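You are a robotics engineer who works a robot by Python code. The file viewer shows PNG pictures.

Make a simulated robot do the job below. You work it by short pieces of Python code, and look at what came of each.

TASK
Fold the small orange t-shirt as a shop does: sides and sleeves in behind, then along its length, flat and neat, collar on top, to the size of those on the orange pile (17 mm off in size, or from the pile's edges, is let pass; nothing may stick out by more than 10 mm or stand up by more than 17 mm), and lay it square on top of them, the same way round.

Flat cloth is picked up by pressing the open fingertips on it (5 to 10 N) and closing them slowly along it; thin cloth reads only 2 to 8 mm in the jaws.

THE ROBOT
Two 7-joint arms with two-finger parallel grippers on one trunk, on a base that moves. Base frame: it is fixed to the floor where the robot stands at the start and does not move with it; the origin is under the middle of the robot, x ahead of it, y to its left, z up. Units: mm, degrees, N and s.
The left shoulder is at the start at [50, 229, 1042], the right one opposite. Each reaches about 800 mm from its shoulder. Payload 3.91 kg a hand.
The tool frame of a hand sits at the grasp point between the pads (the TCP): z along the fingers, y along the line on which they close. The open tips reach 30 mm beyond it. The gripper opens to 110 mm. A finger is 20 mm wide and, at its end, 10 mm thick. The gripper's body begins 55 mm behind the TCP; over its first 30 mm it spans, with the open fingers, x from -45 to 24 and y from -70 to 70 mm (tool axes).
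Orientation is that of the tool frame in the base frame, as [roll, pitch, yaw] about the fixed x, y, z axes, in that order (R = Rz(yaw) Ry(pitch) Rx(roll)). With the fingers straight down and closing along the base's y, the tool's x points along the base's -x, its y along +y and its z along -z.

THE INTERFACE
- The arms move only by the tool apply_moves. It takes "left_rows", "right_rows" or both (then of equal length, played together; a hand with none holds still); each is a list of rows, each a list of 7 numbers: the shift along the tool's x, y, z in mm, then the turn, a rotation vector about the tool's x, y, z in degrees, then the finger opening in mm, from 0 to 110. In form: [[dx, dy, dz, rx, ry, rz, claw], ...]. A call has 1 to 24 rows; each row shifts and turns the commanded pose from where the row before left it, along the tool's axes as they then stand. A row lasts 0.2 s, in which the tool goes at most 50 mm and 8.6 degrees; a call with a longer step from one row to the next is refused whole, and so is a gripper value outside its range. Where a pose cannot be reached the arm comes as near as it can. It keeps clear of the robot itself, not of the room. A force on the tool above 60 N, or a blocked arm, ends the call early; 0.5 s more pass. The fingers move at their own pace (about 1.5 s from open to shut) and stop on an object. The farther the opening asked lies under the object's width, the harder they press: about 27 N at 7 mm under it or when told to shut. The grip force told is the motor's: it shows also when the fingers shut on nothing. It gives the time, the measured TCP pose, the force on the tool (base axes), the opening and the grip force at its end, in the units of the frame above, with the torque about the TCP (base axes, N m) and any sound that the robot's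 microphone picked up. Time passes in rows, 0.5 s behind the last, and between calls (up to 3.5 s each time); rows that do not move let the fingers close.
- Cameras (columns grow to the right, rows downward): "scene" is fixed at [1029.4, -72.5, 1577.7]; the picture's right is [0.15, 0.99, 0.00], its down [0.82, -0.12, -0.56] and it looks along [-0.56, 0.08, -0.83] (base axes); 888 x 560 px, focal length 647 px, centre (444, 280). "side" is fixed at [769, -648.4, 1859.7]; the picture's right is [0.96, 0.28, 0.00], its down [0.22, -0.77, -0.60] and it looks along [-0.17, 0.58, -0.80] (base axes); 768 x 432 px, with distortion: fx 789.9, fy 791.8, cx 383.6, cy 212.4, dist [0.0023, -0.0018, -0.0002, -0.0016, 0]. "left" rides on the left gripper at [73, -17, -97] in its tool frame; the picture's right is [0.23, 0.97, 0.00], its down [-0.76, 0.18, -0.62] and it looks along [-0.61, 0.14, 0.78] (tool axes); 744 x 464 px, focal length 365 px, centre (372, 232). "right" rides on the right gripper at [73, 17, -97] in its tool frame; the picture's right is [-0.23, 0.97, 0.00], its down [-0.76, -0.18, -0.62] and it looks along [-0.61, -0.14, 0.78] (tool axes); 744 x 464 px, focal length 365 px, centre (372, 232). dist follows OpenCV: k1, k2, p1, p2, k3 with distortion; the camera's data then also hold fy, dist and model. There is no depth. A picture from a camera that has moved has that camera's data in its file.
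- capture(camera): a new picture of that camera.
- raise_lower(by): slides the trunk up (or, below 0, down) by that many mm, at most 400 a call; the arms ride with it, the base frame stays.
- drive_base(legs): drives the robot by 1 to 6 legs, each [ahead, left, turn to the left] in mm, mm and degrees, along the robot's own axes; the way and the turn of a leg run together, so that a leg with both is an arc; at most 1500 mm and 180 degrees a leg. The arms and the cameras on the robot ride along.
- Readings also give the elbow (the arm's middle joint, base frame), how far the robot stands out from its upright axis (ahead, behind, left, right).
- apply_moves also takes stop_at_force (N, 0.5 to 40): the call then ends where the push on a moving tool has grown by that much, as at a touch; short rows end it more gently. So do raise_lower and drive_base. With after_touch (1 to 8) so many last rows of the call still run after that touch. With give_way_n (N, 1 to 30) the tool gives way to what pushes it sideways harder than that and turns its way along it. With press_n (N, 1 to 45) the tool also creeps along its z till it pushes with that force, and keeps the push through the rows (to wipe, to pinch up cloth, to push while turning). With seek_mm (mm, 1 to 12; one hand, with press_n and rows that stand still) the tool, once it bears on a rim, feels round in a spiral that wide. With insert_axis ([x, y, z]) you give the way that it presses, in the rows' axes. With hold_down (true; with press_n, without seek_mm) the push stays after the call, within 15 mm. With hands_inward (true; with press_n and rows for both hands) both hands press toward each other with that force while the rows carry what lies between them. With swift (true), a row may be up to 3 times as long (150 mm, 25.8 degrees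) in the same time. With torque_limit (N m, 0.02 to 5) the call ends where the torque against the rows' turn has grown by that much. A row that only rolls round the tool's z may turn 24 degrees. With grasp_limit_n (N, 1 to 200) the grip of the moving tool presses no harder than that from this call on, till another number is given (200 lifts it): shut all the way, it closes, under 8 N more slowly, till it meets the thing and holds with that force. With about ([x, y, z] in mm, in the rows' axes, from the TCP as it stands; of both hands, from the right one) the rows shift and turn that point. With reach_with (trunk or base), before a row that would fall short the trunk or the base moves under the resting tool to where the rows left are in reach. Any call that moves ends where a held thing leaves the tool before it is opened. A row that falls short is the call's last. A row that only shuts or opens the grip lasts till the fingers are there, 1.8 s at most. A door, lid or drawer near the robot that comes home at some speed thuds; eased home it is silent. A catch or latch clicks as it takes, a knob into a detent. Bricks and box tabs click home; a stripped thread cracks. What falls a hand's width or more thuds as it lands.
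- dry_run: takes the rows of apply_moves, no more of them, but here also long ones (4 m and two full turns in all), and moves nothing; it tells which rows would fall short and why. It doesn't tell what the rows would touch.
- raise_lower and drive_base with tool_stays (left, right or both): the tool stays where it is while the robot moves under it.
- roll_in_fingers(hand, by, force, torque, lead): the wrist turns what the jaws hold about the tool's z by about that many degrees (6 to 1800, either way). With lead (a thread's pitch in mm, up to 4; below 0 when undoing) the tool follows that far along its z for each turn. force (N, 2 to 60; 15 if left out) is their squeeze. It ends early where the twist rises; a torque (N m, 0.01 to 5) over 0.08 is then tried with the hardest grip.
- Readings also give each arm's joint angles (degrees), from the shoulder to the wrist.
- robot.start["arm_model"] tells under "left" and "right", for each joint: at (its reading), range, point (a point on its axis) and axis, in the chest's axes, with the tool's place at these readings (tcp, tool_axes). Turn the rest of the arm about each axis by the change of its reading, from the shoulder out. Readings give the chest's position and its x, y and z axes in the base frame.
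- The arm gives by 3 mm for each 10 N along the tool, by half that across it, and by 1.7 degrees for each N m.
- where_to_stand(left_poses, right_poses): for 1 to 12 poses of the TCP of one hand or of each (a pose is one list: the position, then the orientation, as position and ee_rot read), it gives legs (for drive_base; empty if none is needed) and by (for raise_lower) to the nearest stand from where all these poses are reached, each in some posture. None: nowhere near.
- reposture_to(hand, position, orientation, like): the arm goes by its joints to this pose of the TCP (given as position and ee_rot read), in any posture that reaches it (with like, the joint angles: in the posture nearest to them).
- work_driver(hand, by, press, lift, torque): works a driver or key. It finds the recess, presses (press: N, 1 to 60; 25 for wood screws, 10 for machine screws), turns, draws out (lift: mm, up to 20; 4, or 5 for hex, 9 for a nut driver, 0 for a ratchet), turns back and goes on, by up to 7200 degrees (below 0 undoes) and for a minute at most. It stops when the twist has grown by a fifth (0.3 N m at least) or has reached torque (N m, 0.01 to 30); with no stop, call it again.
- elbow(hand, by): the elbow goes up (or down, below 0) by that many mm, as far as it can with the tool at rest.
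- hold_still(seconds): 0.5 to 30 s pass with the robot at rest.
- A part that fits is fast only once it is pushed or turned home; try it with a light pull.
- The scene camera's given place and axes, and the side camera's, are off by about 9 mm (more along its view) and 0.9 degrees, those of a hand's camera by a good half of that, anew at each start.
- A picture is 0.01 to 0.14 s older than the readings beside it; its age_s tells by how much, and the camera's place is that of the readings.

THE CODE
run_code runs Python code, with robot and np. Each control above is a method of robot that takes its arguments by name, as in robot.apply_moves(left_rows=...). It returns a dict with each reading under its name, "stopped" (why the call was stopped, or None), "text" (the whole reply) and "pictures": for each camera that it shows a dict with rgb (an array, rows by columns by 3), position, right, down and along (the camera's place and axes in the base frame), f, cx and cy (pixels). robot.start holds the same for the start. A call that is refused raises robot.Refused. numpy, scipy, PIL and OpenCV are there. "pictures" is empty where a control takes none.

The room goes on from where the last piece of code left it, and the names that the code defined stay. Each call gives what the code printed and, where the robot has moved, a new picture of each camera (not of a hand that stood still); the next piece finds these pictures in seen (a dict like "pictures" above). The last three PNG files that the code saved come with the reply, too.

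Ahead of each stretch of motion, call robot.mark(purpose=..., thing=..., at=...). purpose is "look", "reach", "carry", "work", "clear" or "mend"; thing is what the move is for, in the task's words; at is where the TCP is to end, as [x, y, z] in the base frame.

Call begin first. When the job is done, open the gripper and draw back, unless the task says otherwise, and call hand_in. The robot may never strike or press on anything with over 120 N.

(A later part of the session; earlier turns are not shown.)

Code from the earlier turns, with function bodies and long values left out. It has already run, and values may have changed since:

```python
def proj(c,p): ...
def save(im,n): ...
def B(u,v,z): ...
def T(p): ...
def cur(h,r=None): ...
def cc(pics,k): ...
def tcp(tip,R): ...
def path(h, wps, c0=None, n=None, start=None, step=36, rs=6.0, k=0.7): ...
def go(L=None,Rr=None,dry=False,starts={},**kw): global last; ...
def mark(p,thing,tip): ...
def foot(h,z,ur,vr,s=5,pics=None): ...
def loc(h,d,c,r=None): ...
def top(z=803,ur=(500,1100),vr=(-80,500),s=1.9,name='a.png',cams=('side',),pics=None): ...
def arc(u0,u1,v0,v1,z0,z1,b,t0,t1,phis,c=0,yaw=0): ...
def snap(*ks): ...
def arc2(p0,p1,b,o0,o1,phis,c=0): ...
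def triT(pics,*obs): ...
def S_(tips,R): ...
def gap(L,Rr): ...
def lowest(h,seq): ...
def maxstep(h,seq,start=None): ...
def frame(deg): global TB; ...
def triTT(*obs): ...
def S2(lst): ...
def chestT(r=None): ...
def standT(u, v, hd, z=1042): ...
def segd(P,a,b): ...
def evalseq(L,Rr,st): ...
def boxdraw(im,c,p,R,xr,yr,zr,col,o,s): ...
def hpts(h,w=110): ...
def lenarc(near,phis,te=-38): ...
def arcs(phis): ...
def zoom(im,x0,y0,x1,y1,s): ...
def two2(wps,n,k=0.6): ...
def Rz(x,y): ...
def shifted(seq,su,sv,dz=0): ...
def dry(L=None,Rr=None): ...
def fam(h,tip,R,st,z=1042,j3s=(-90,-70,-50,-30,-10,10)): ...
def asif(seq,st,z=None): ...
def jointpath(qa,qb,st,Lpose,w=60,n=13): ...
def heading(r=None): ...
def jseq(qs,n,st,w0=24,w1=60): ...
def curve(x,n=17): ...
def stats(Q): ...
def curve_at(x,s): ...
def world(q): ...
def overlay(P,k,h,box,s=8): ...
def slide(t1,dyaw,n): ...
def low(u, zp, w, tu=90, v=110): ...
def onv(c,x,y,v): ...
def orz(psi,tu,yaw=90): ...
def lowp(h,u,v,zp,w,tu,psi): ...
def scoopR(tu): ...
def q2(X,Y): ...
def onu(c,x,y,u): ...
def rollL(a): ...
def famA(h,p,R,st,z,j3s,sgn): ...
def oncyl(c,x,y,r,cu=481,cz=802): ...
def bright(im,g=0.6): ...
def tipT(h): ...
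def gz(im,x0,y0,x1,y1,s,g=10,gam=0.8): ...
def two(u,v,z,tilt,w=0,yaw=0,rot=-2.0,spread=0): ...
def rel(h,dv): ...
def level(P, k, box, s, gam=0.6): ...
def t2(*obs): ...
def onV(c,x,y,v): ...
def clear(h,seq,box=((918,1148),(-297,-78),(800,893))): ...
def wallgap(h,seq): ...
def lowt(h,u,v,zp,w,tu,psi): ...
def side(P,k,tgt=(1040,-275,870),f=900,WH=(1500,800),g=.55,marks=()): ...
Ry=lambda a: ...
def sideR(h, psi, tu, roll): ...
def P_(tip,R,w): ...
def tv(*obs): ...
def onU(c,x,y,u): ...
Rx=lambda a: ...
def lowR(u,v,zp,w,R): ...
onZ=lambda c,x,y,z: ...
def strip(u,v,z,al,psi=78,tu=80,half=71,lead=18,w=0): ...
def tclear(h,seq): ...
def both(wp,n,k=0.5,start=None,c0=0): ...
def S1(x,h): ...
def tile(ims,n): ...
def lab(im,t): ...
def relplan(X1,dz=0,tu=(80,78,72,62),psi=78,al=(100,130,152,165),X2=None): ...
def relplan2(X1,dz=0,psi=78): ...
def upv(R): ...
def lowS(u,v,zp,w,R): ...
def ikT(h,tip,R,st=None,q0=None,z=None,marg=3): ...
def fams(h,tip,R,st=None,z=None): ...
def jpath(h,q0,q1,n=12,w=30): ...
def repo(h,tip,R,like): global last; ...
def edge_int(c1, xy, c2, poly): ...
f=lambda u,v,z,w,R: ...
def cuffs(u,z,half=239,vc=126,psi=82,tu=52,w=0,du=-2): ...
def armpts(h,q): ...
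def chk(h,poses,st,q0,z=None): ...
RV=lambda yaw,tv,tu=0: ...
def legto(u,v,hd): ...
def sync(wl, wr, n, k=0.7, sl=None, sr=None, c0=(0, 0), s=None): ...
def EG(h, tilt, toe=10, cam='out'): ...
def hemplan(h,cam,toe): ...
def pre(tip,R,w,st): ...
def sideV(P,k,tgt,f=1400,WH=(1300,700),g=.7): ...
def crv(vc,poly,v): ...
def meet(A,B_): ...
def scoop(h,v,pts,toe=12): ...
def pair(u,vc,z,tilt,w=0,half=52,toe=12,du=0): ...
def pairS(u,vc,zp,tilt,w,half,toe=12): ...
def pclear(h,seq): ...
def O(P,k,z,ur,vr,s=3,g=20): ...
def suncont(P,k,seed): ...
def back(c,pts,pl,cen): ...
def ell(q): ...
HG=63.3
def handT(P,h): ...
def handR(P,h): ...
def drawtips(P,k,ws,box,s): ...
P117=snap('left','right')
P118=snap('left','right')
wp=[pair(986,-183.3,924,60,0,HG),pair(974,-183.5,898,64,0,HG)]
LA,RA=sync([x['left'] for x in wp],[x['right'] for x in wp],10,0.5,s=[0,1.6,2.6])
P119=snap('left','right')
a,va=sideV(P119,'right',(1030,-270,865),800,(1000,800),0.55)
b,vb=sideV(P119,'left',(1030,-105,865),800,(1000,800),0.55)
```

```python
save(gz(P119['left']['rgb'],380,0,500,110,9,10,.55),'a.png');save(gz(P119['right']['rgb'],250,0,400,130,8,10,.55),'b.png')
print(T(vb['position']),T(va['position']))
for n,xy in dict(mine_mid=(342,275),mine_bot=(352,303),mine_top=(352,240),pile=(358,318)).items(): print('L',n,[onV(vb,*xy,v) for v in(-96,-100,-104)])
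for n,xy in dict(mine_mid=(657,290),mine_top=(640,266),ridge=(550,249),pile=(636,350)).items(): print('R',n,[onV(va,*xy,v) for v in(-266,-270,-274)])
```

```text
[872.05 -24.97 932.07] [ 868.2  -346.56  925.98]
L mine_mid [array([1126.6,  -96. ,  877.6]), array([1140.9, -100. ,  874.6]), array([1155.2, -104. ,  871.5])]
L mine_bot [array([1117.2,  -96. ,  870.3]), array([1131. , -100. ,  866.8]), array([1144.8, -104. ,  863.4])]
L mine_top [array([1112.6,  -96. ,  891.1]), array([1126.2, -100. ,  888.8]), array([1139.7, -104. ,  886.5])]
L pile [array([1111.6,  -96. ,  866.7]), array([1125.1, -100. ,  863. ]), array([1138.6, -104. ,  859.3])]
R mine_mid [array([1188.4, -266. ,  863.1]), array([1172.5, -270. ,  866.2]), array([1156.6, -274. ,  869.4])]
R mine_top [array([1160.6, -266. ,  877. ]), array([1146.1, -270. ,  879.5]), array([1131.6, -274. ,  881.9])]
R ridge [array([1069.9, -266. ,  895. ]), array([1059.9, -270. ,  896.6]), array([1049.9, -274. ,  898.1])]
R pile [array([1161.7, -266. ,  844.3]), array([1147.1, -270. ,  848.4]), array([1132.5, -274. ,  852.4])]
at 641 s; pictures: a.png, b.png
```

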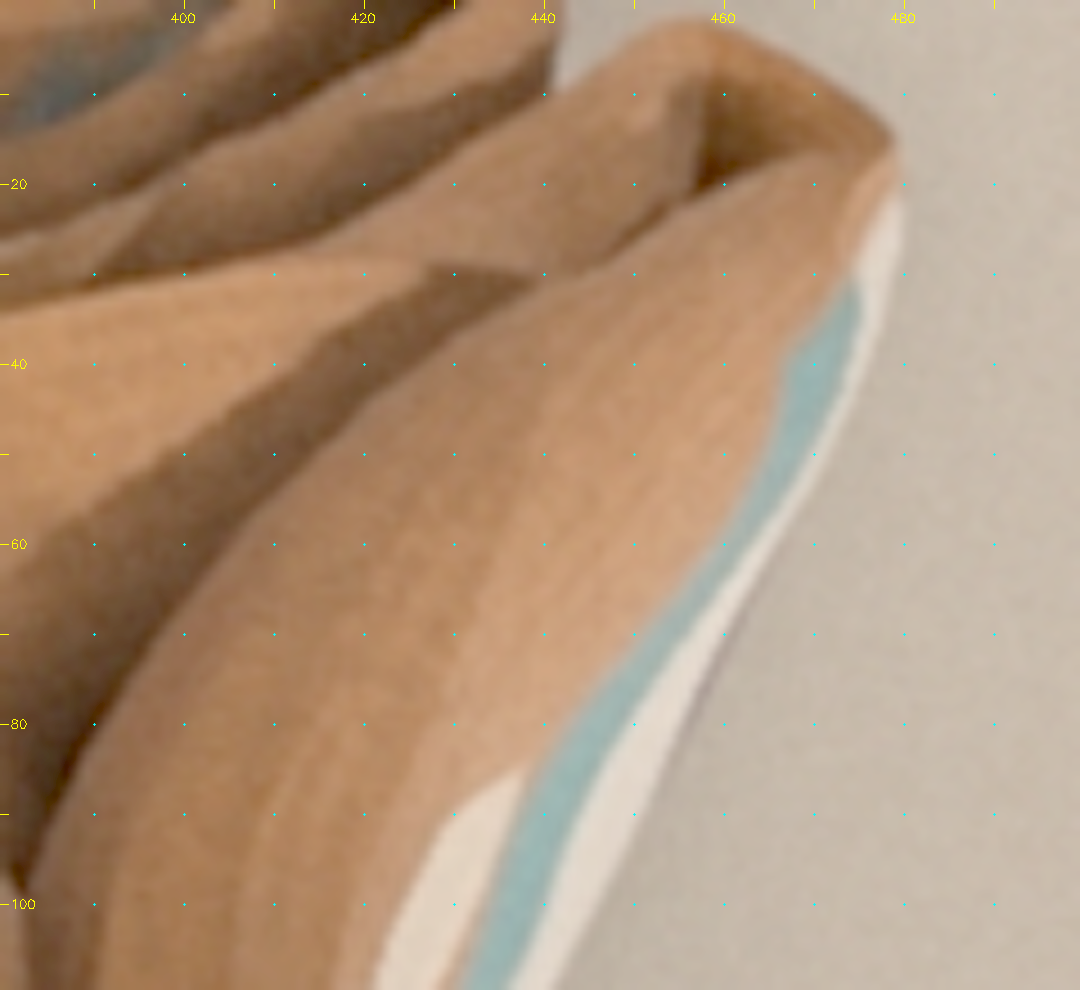

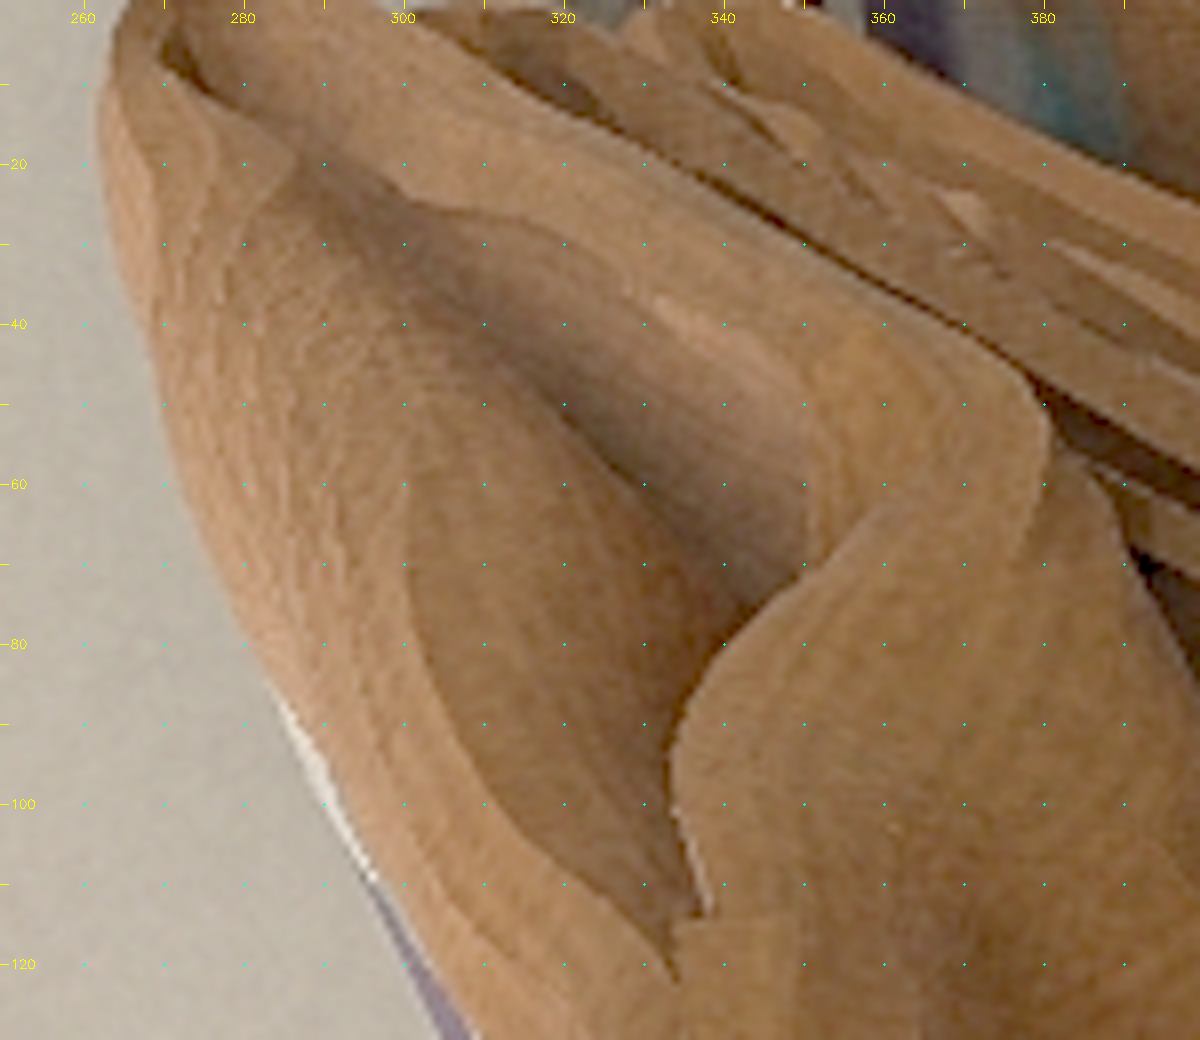

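```python
wp=[pair(969.5,-183.7,885,67,0,HG),pair(967,-183.8,875,70,0,HG)]
LA,RA=sync([x['left'] for x in wp],[x['right'] for x in wp],7,0.5)
print(lowest('left',LA))
go(LA,RA)
P120=snap('left','right')
a,va=sideV(P120,'right',(1010,-270,870),900,(1000,700),0.55);b,vb=sideV(P120,'left',(1010,-105,870),900,(1000,700),0.55)
save(np.hstack([b,a]),'a.png')
```

```text
[867.3 862.  856.  850.  844.6 840.5 837.8]
t 643.1 stopped None
left tip [ 967.6 -120.8  875.9] z [ 0.92 -0.21 -0.33] y [0.34 0.   0.94] F [0.1 0.4 3.9] w 6.9 g 15.8 q [75.9, 34.5, -91.4, 111.8, 5.0, -65.2, 0.2]
right tip [ 967.  -246.9  874.9] z [ 0.92  0.21 -0.33] y [-0.34  0.   -0.94] F [0.1 0.8 1.5] w 6.4 g 21.4 q [74.6, 37.7, -90.3, 113.2, 4.5, -63.7, -0.7]
chest [ 375.2 -175.6 1041.6]
  > left joints allow a turn about the tool's z of: [220.0, -220.0]
  > right joints allow a turn about the tool's z of: [230.0, -220.0]
at 643 s; pictures: scene, right, left, side, a.png
```

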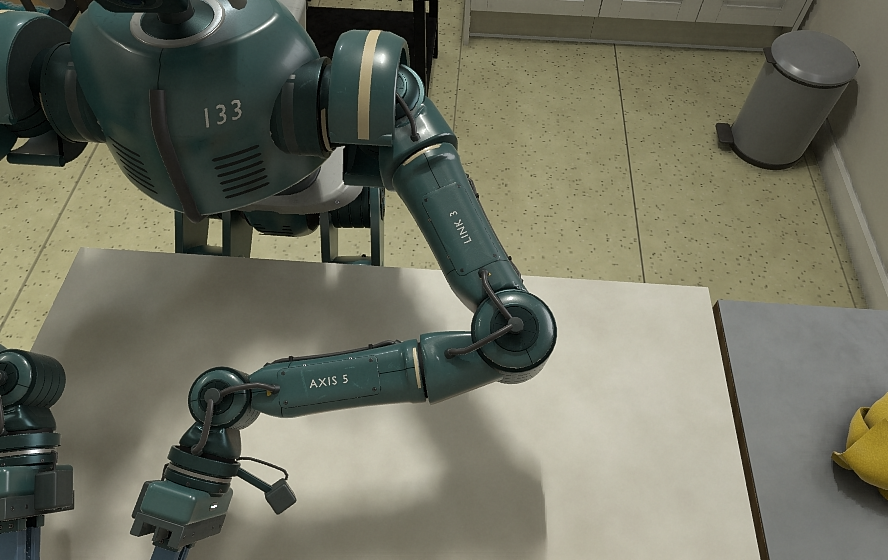

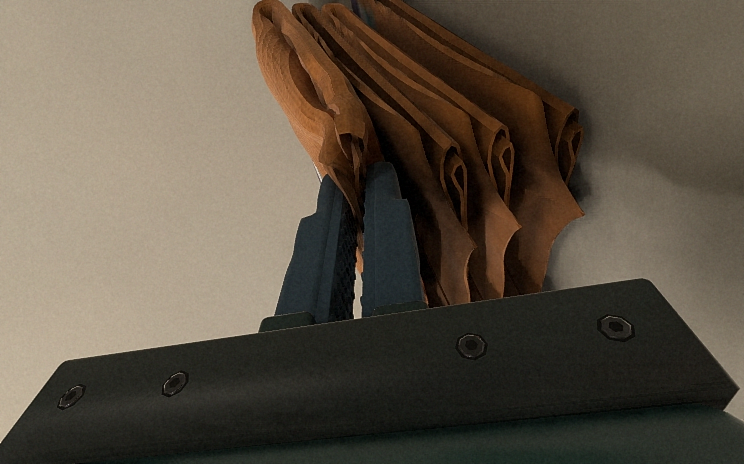

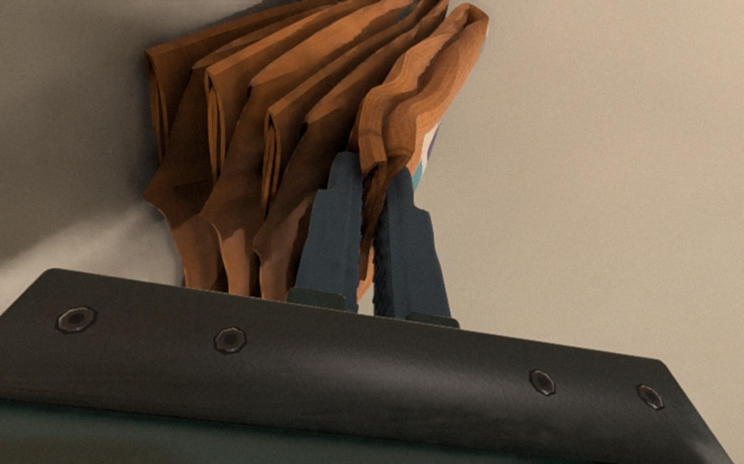

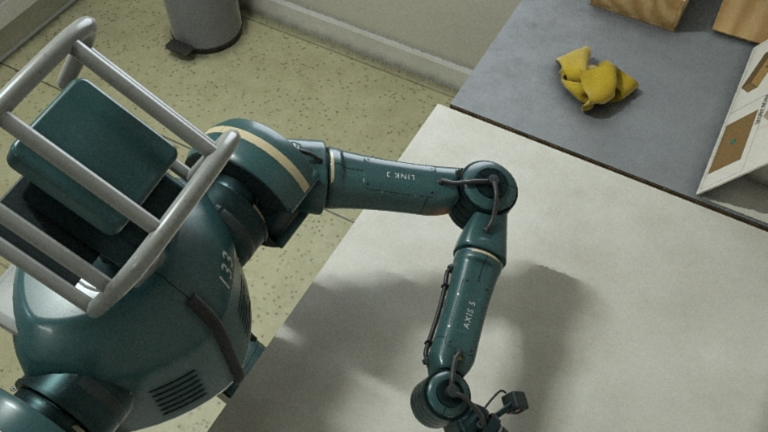

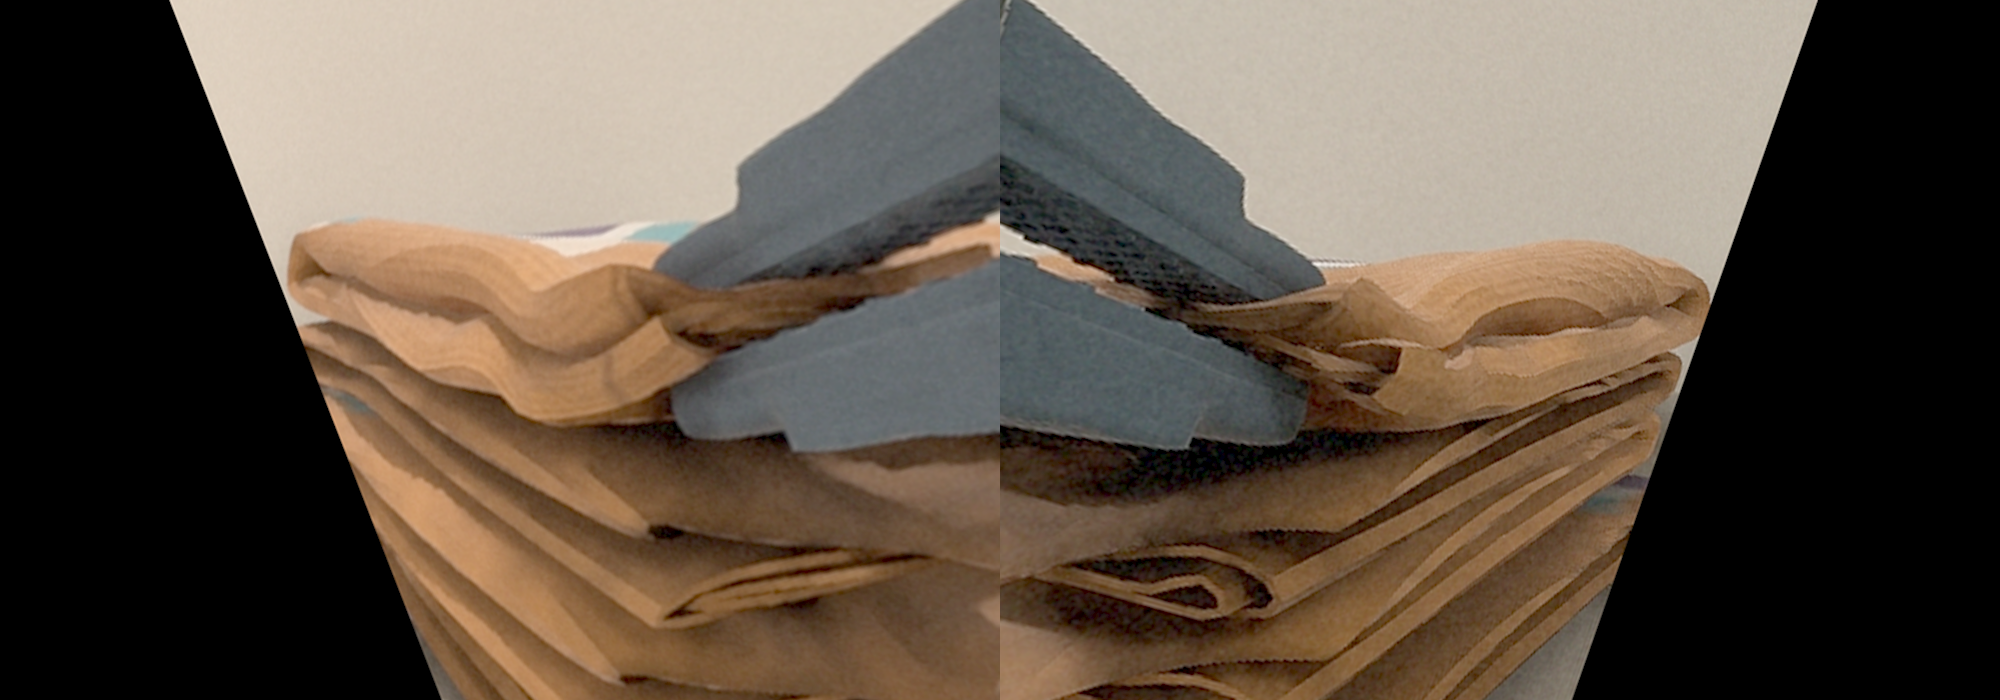

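```python
print(T(vb['position']),T(va['position']))
for n,xy in dict(ridge=(560,241),ridge2=(620,247),far=(690,272),low=(440,265),tube=(530,298),bottom=(560,398),pile=(560,405)).items(): print('R',n,[onV(va,*xy,v) for v in(-255,-265,-275)])
for n,xy in dict(ridge=(365,219),far=(305,232),mid=(470,232),centre=(640,222),bottom=(440,378)).items(): print('L',n,[onV(vb,*xy,v) for v in(-98,-108,-118,-180)])
a,va2=sideV(P120,'right',(1060,-270,875),2200,(1400,700),0.55);b,vb2=sideV(P120,'left',(1060,-105,875),2200,(1400,700),0.55)
save(a,'a.png');save(b,'b.png')
```

```text
[862.53 -25.53 898.66] [ 857.77 -346.05  890.54]
R ridge [array([1074.8, -255. ,  890.6]), array([1051. , -265. ,  890.6]), array([1027.1, -275. ,  890.6])]
R ridge2 [array([1122.2, -255. ,  888.8]), array([1093.2, -265. ,  889. ]), array([1064.1, -275. ,  889.2])]
R far [array([1205.8, -255. ,  878.7]), array([1167.6, -265. ,  880. ]), array([1129.3, -275. ,  881.3])]
R low [array([1013.3, -255. ,  885.9]), array([ 996.2, -265. ,  886.4]), array([ 979.1, -275. ,  886.9])]
R tube [array([1056.3, -255. ,  876.9]), array([1034.5, -265. ,  878.4]), array([1012.7, -275. ,  879.9])]
R bottom [array([1075.7, -255. ,  849.3]), array([1051.7, -265. ,  853.8]), array([1027.8, -275. ,  858.3])]
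R pile [array([1075.7, -255. ,  847.4]), array([1051.8, -265. ,  852.1]), array([1027.8, -275. ,  856.9])]
L ridge [array([1063. ,  -98. ,  893.4]), array([1090.7, -108. ,  892.7]), array([1118.3, -118. ,  892. ]), array([1289.8, -180. ,  887.5])]
L far [array([1112.2,  -98. ,  888.7]), array([1146.6, -108. ,  887.4]), array([1181.1, -118. ,  886. ]), array([1394.7, -180. ,  877.5])]
L mid [array([1008.4,  -98. ,  892.3]), array([1028.5, -108. ,  891.4]), array([1048.6, -118. ,  890.5]), array([1173.4, -180. ,  885.1])]
L centre [array([958.4, -98. , 895.3]), array([ 971.7, -108. ,  894.8]), array([ 984.9, -118. ,  894.4]), array([1066.9, -180. ,  891.5])]
L bottom [array([1022.1,  -98. ,  863.1]), array([1044.1, -108. ,  858.2]), array([1066.1, -118. ,  853.3]), array([1202.6, -180. ,  822.9])]
at 643 s; pictures: a.png, b.png
```

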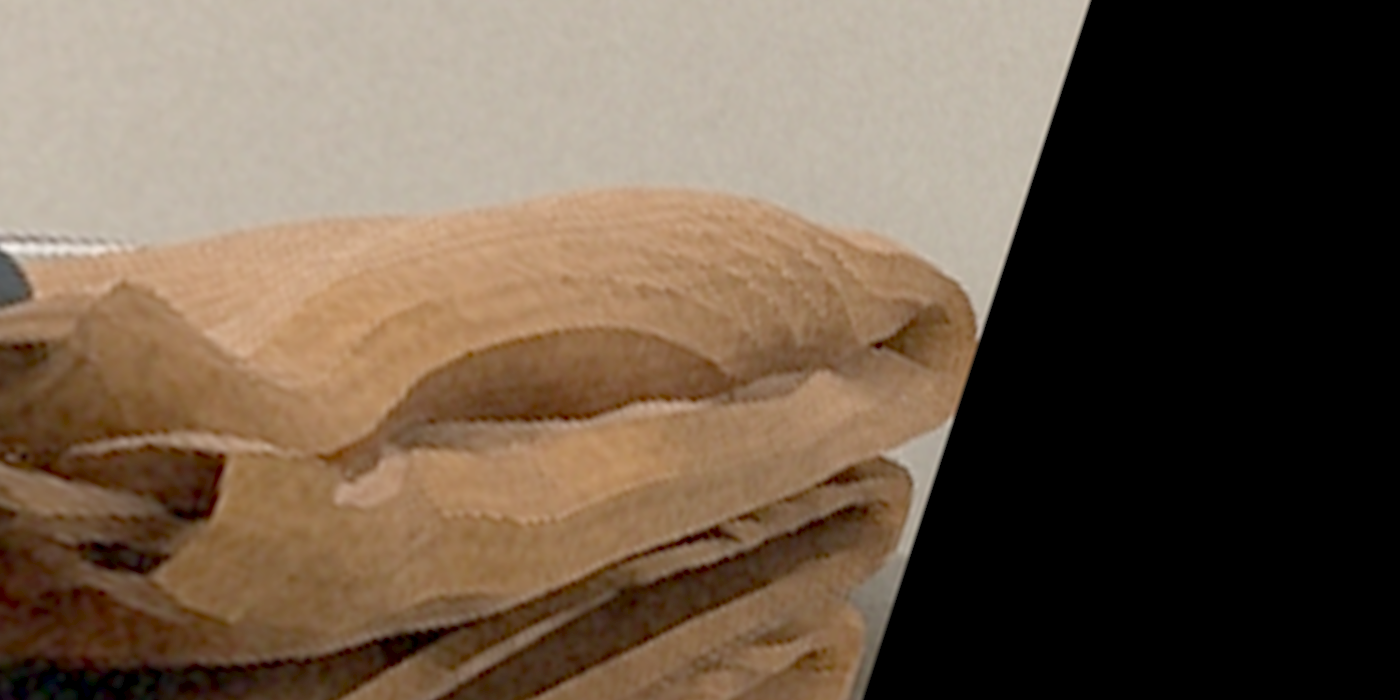

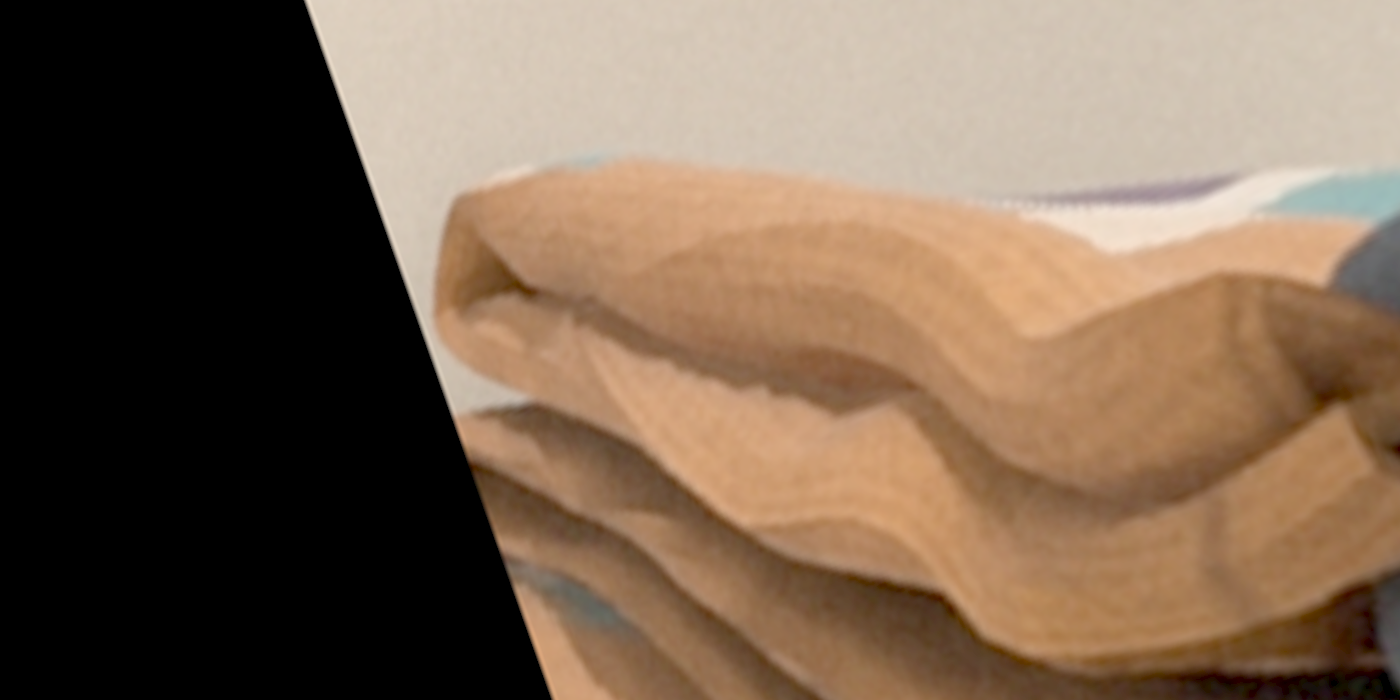

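```python
VP=-183.8
x0=pair(967,VP,876,70,0,HG);up=upv(x0['left'][1]);pad=x0['left'][0]-up*3.4;print(pad)
ops=[pairS(pad[0],VP,pad[2]+.5,70,w,HG) for w in(11,17,23,27)]
LA=[S1(x,'left') for x in ops];RA=[S1(x,'right') for x in ops]
wp=[pairS(pad[0]-28,VP,pad[2]+1.5,69,30,HG+1),pairS(pad[0]-58,VP,pad[2]+4,67,34,HG+6),pairS(pad[0]-78,VP,pad[2]+20,63,44,HG+16)]
L2,R2=sync([x['left'] for x in wp],[x['right'] for x in wp],14,0.6,sl=LA[-1][:2],sr=RA[-1][:2],c0=(27,27),s=[0,1.3,2.4,3.3])
LA+=L2;RA+=R2
print(lowest('left',LA))
mark('clear','small orange t-shirt',(890,VP,910))
go(LA,RA)
P121=snap('left','right')
a,va=sideV(P121,'right',(990,-235,860),1000,(1000,700),0.55);b,vb=sideV(P121,'left',(990,-135,860),1000,(1000,700),0.55)
save(np.hstack([b,a]),'a.png')
```

```text
[ 965.84 -120.5   872.81]
[841.3 844.1 846.9 848.8 849.1 849.5 850.1 850.9 851.8 853.  854.8 856.8 859.2 863.1 869.6 875.7 879.8 883. ]
t 647.2 stopped None
left tip [ 897.5 -104.1  910.9] z [ 0.87 -0.21 -0.45] y [ 0.46 -0.    0.89] F [0.2 0.2 0.3] w 42.3 g 0.1 q [81.2, 40.8, -87.7, 127.8, 20.6, -75.6, -2.8]
right tip [ 898.2 -262.2  912.6] z [ 0.87  0.2  -0.45] y [-0.46 -0.01 -0.89] F [-0.4  0.6  0.1] w 43.7 g 0.0 q [80.8, 43.8, -86.9, 128.9, 21.1, -74.4, -4.2]
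chest [ 375.3 -175.8 1042.3]
  > left joints allow a turn about the tool's z of: [220.0, -240.0]
  > right joints allow a turn about the tool's z of: [250.0, -220.0]
at 647 s; pictures: scene, right, left, side, a.png
```

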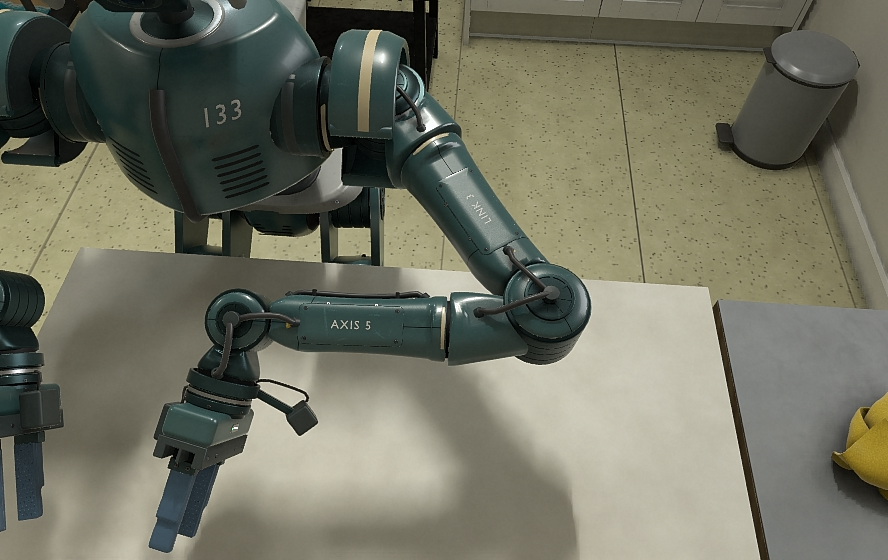

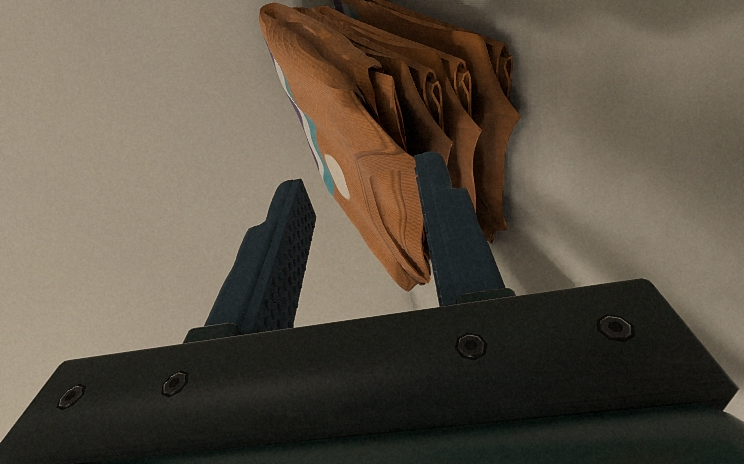

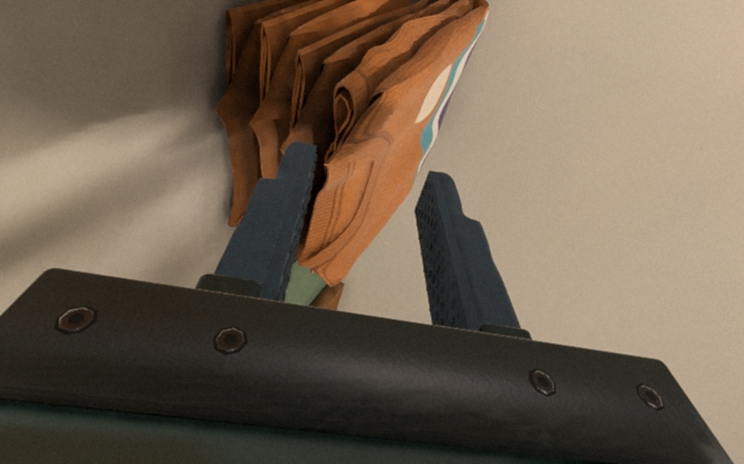

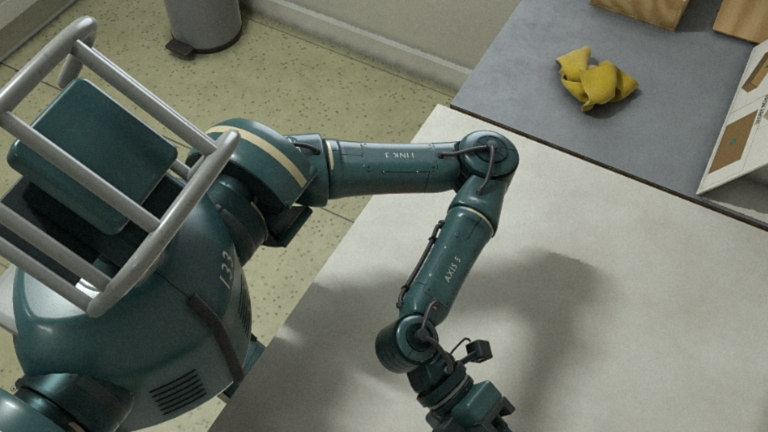

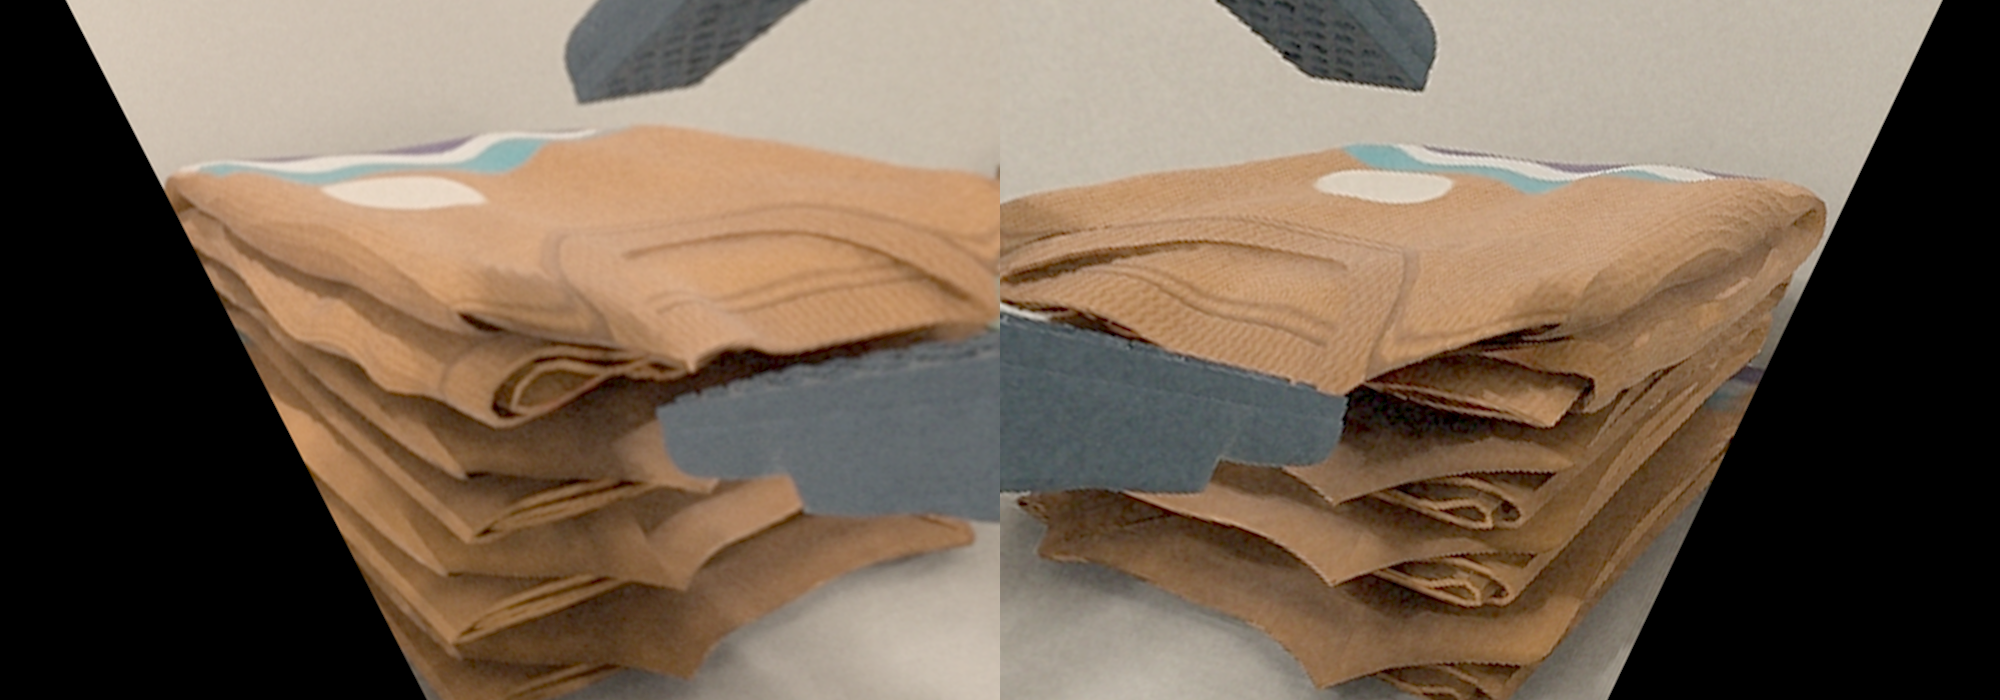

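```python
wp=[pair(915,-186,975,46,70,92),pair(985,-186,1035,24,95,102),pair(1045,-186,1045,10,104,105)]
LA,RA=both(wp,18,0.7,c0=43)
print(dry(LA,RA),clear('left',LA),clear('right',RA),wallgap('left',LA).min(),gap(LA,RA).min())
```

```text
left hand would fall short: row 17, 18 (row 17: the arm is stretched; short by 5.0 mm and 1.0 degrees; the last pose is in reach with the trunk moved by 50.0 mm; with reach_with the robot looks for a place from which the rows are in reach)
right hand would fall short: row 17, 18 (row 17: the arm is stretched; short by 4.0 mm and 1.0 degrees; the last pose is in reach with the trunk moved by 50.0 mm; with reach_with the robot looks for a place from which the rows are in reach) [ 29.  31.  34.  40.  45.  53.  62.  73.  84.  96. 107. 116. 122. 128. 133. 136. 138. 139.] [ 29.  31.  34.  40.  45.  53.  62.  72.  84.  96. 107. 116. 122. 128. 133. 136. 138. 139.] 70.0 109.0
at 647 s; pictures: scene, side
```

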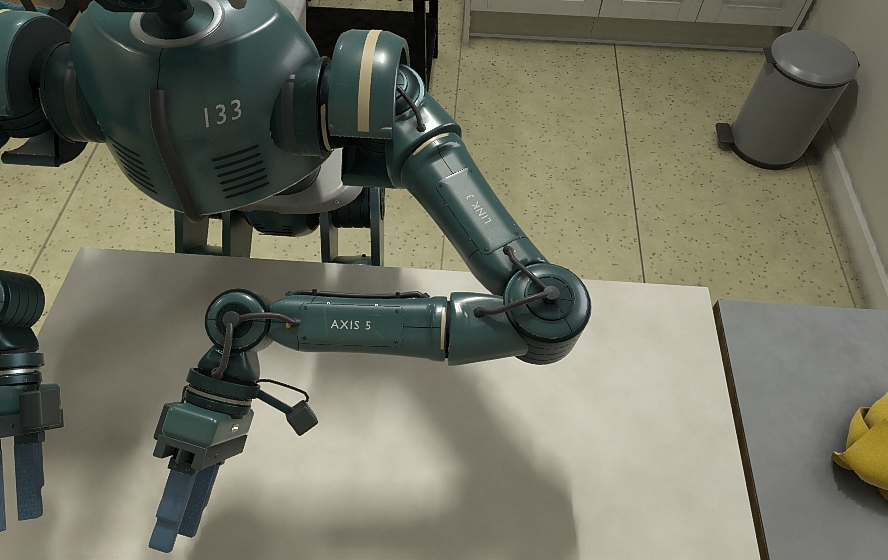

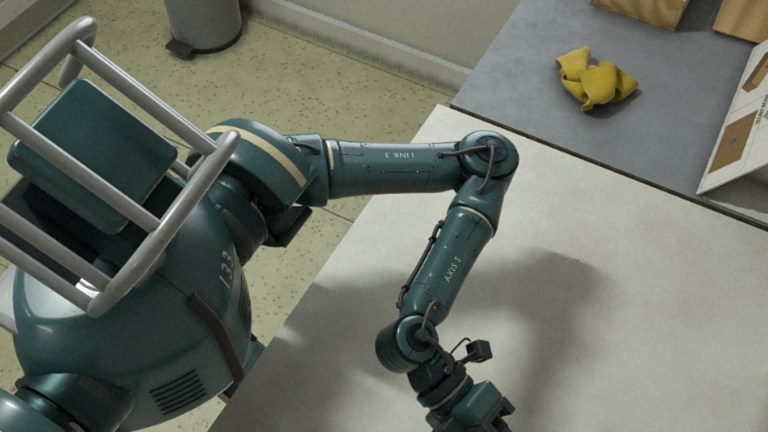

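```python
def camat(h,p,R):
    p0,R0_=cur(h);c0=cc(P121,h);M=R@R0_.T;c=dict(c0)
    c['position']=p+M@(np.array(c0['position'])-p0)
    for k in('right','down','along'): c[k]=M@np.array(c0[k])
    return c
box=[B(u,v,z) for u in(925,1148) for v in(-95,-280) for z in(802,885)]
x=pair(1032,-186,1015,12,106,108)
for h in('left','right'): print(h,proj(camat(h,*S1(x,h)[:2]),box).round().tolist())
wp=[pair(915,-186,970,46,70,92),pair(978,-186,1012,26,96,103),x]
LA,RA=both(wp,17,0.7,c0=43)
print(dry(LA,RA),clear('left',LA),wallgap('left',LA).min())
```

```text
left [[167.0, -27.0], [141.0, 27.0], [202.0, 171.0], [192.0, 231.0], [457.0, 26.0], [491.0, 78.0], [398.0, 181.0], [412.0, 234.0]]
right [[532.0, 180.0], [541.0, 240.0], [563.0, -12.0], [586.0, 42.0], [339.0, 187.0], [323.0, 240.0], [281.0, 34.0], [245.0, 85.0]]
every row is in reach [ 29.  31.  34.  39.  45.  51.  59.  67.  75.  84.  90.  95.  98. 102. 104. 106. 107.] 83.0
at 647 s; pictures: scene, side
```

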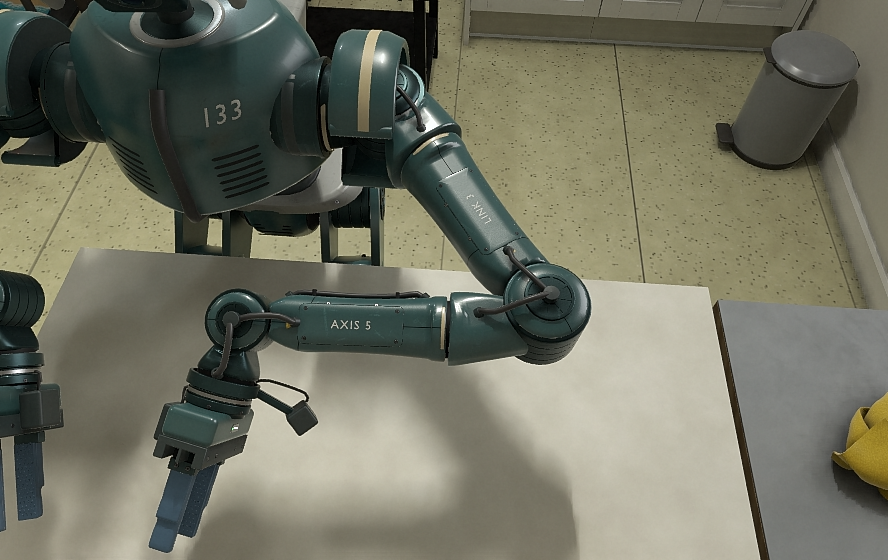

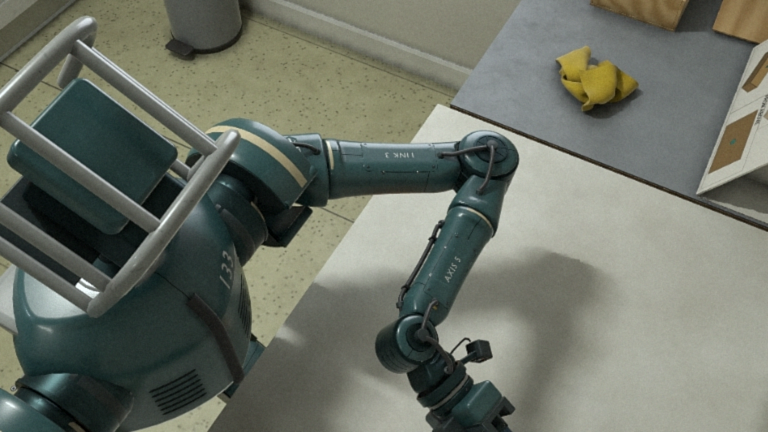

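```python
mark('look','orange pile',(1032,-186,1015))
go(LA,RA)
P122=snap('left','right')
save(np.hstack([bright(O(P122,'left',884,(900,1180),(-315,-55),3.2),.7),bright(O(P122,'right',884,(900,1180),(-315,-55),3.2),.7)]),'a.png')
save(gz(P122['left']['rgb'],120,0,540,270,3.4,10,.65),'b.png');save(gz(P122['right']['rgb'],200,0,620,270,3.4,10,.65),'c.png')
print(T(P122['left']['position']),T(P122['right']['position']))
```

```text
t 651.0 stopped None
left tip [1032.1  -77.5 1016. ] z [ 0.21 -0.21 -0.96] y [0.98 0.   0.21] F [-0.1 -0.3  0.2] w 105.6 g 0.1 q [103.3, 7.0, -72.6, 32.5, 86.7, -95.2, -64.1]
right tip [1031.8 -295.  1015.1] z [ 0.2   0.21 -0.96] y [-0.98 -0.   -0.2 ] F [-0.5  0.7  0.3] w 105.1 g 0.0 q [103.5, 10.0, -74.3, 33.9, 88.9, -95.5, -65.5]
chest [ 375.2 -175.8 1042.6]
  > left joints allow a turn about the tool's z of: [100.0, -230.0]
  > right joints allow a turn about the tool's z of: [230.0, -100.0]
[ 992.31   19.63 1118.9 ] [ 994.03 -394.17 1117.5 ]
at 651 s; pictures: scene, right, left, side, a.png, b.png, c.png
```

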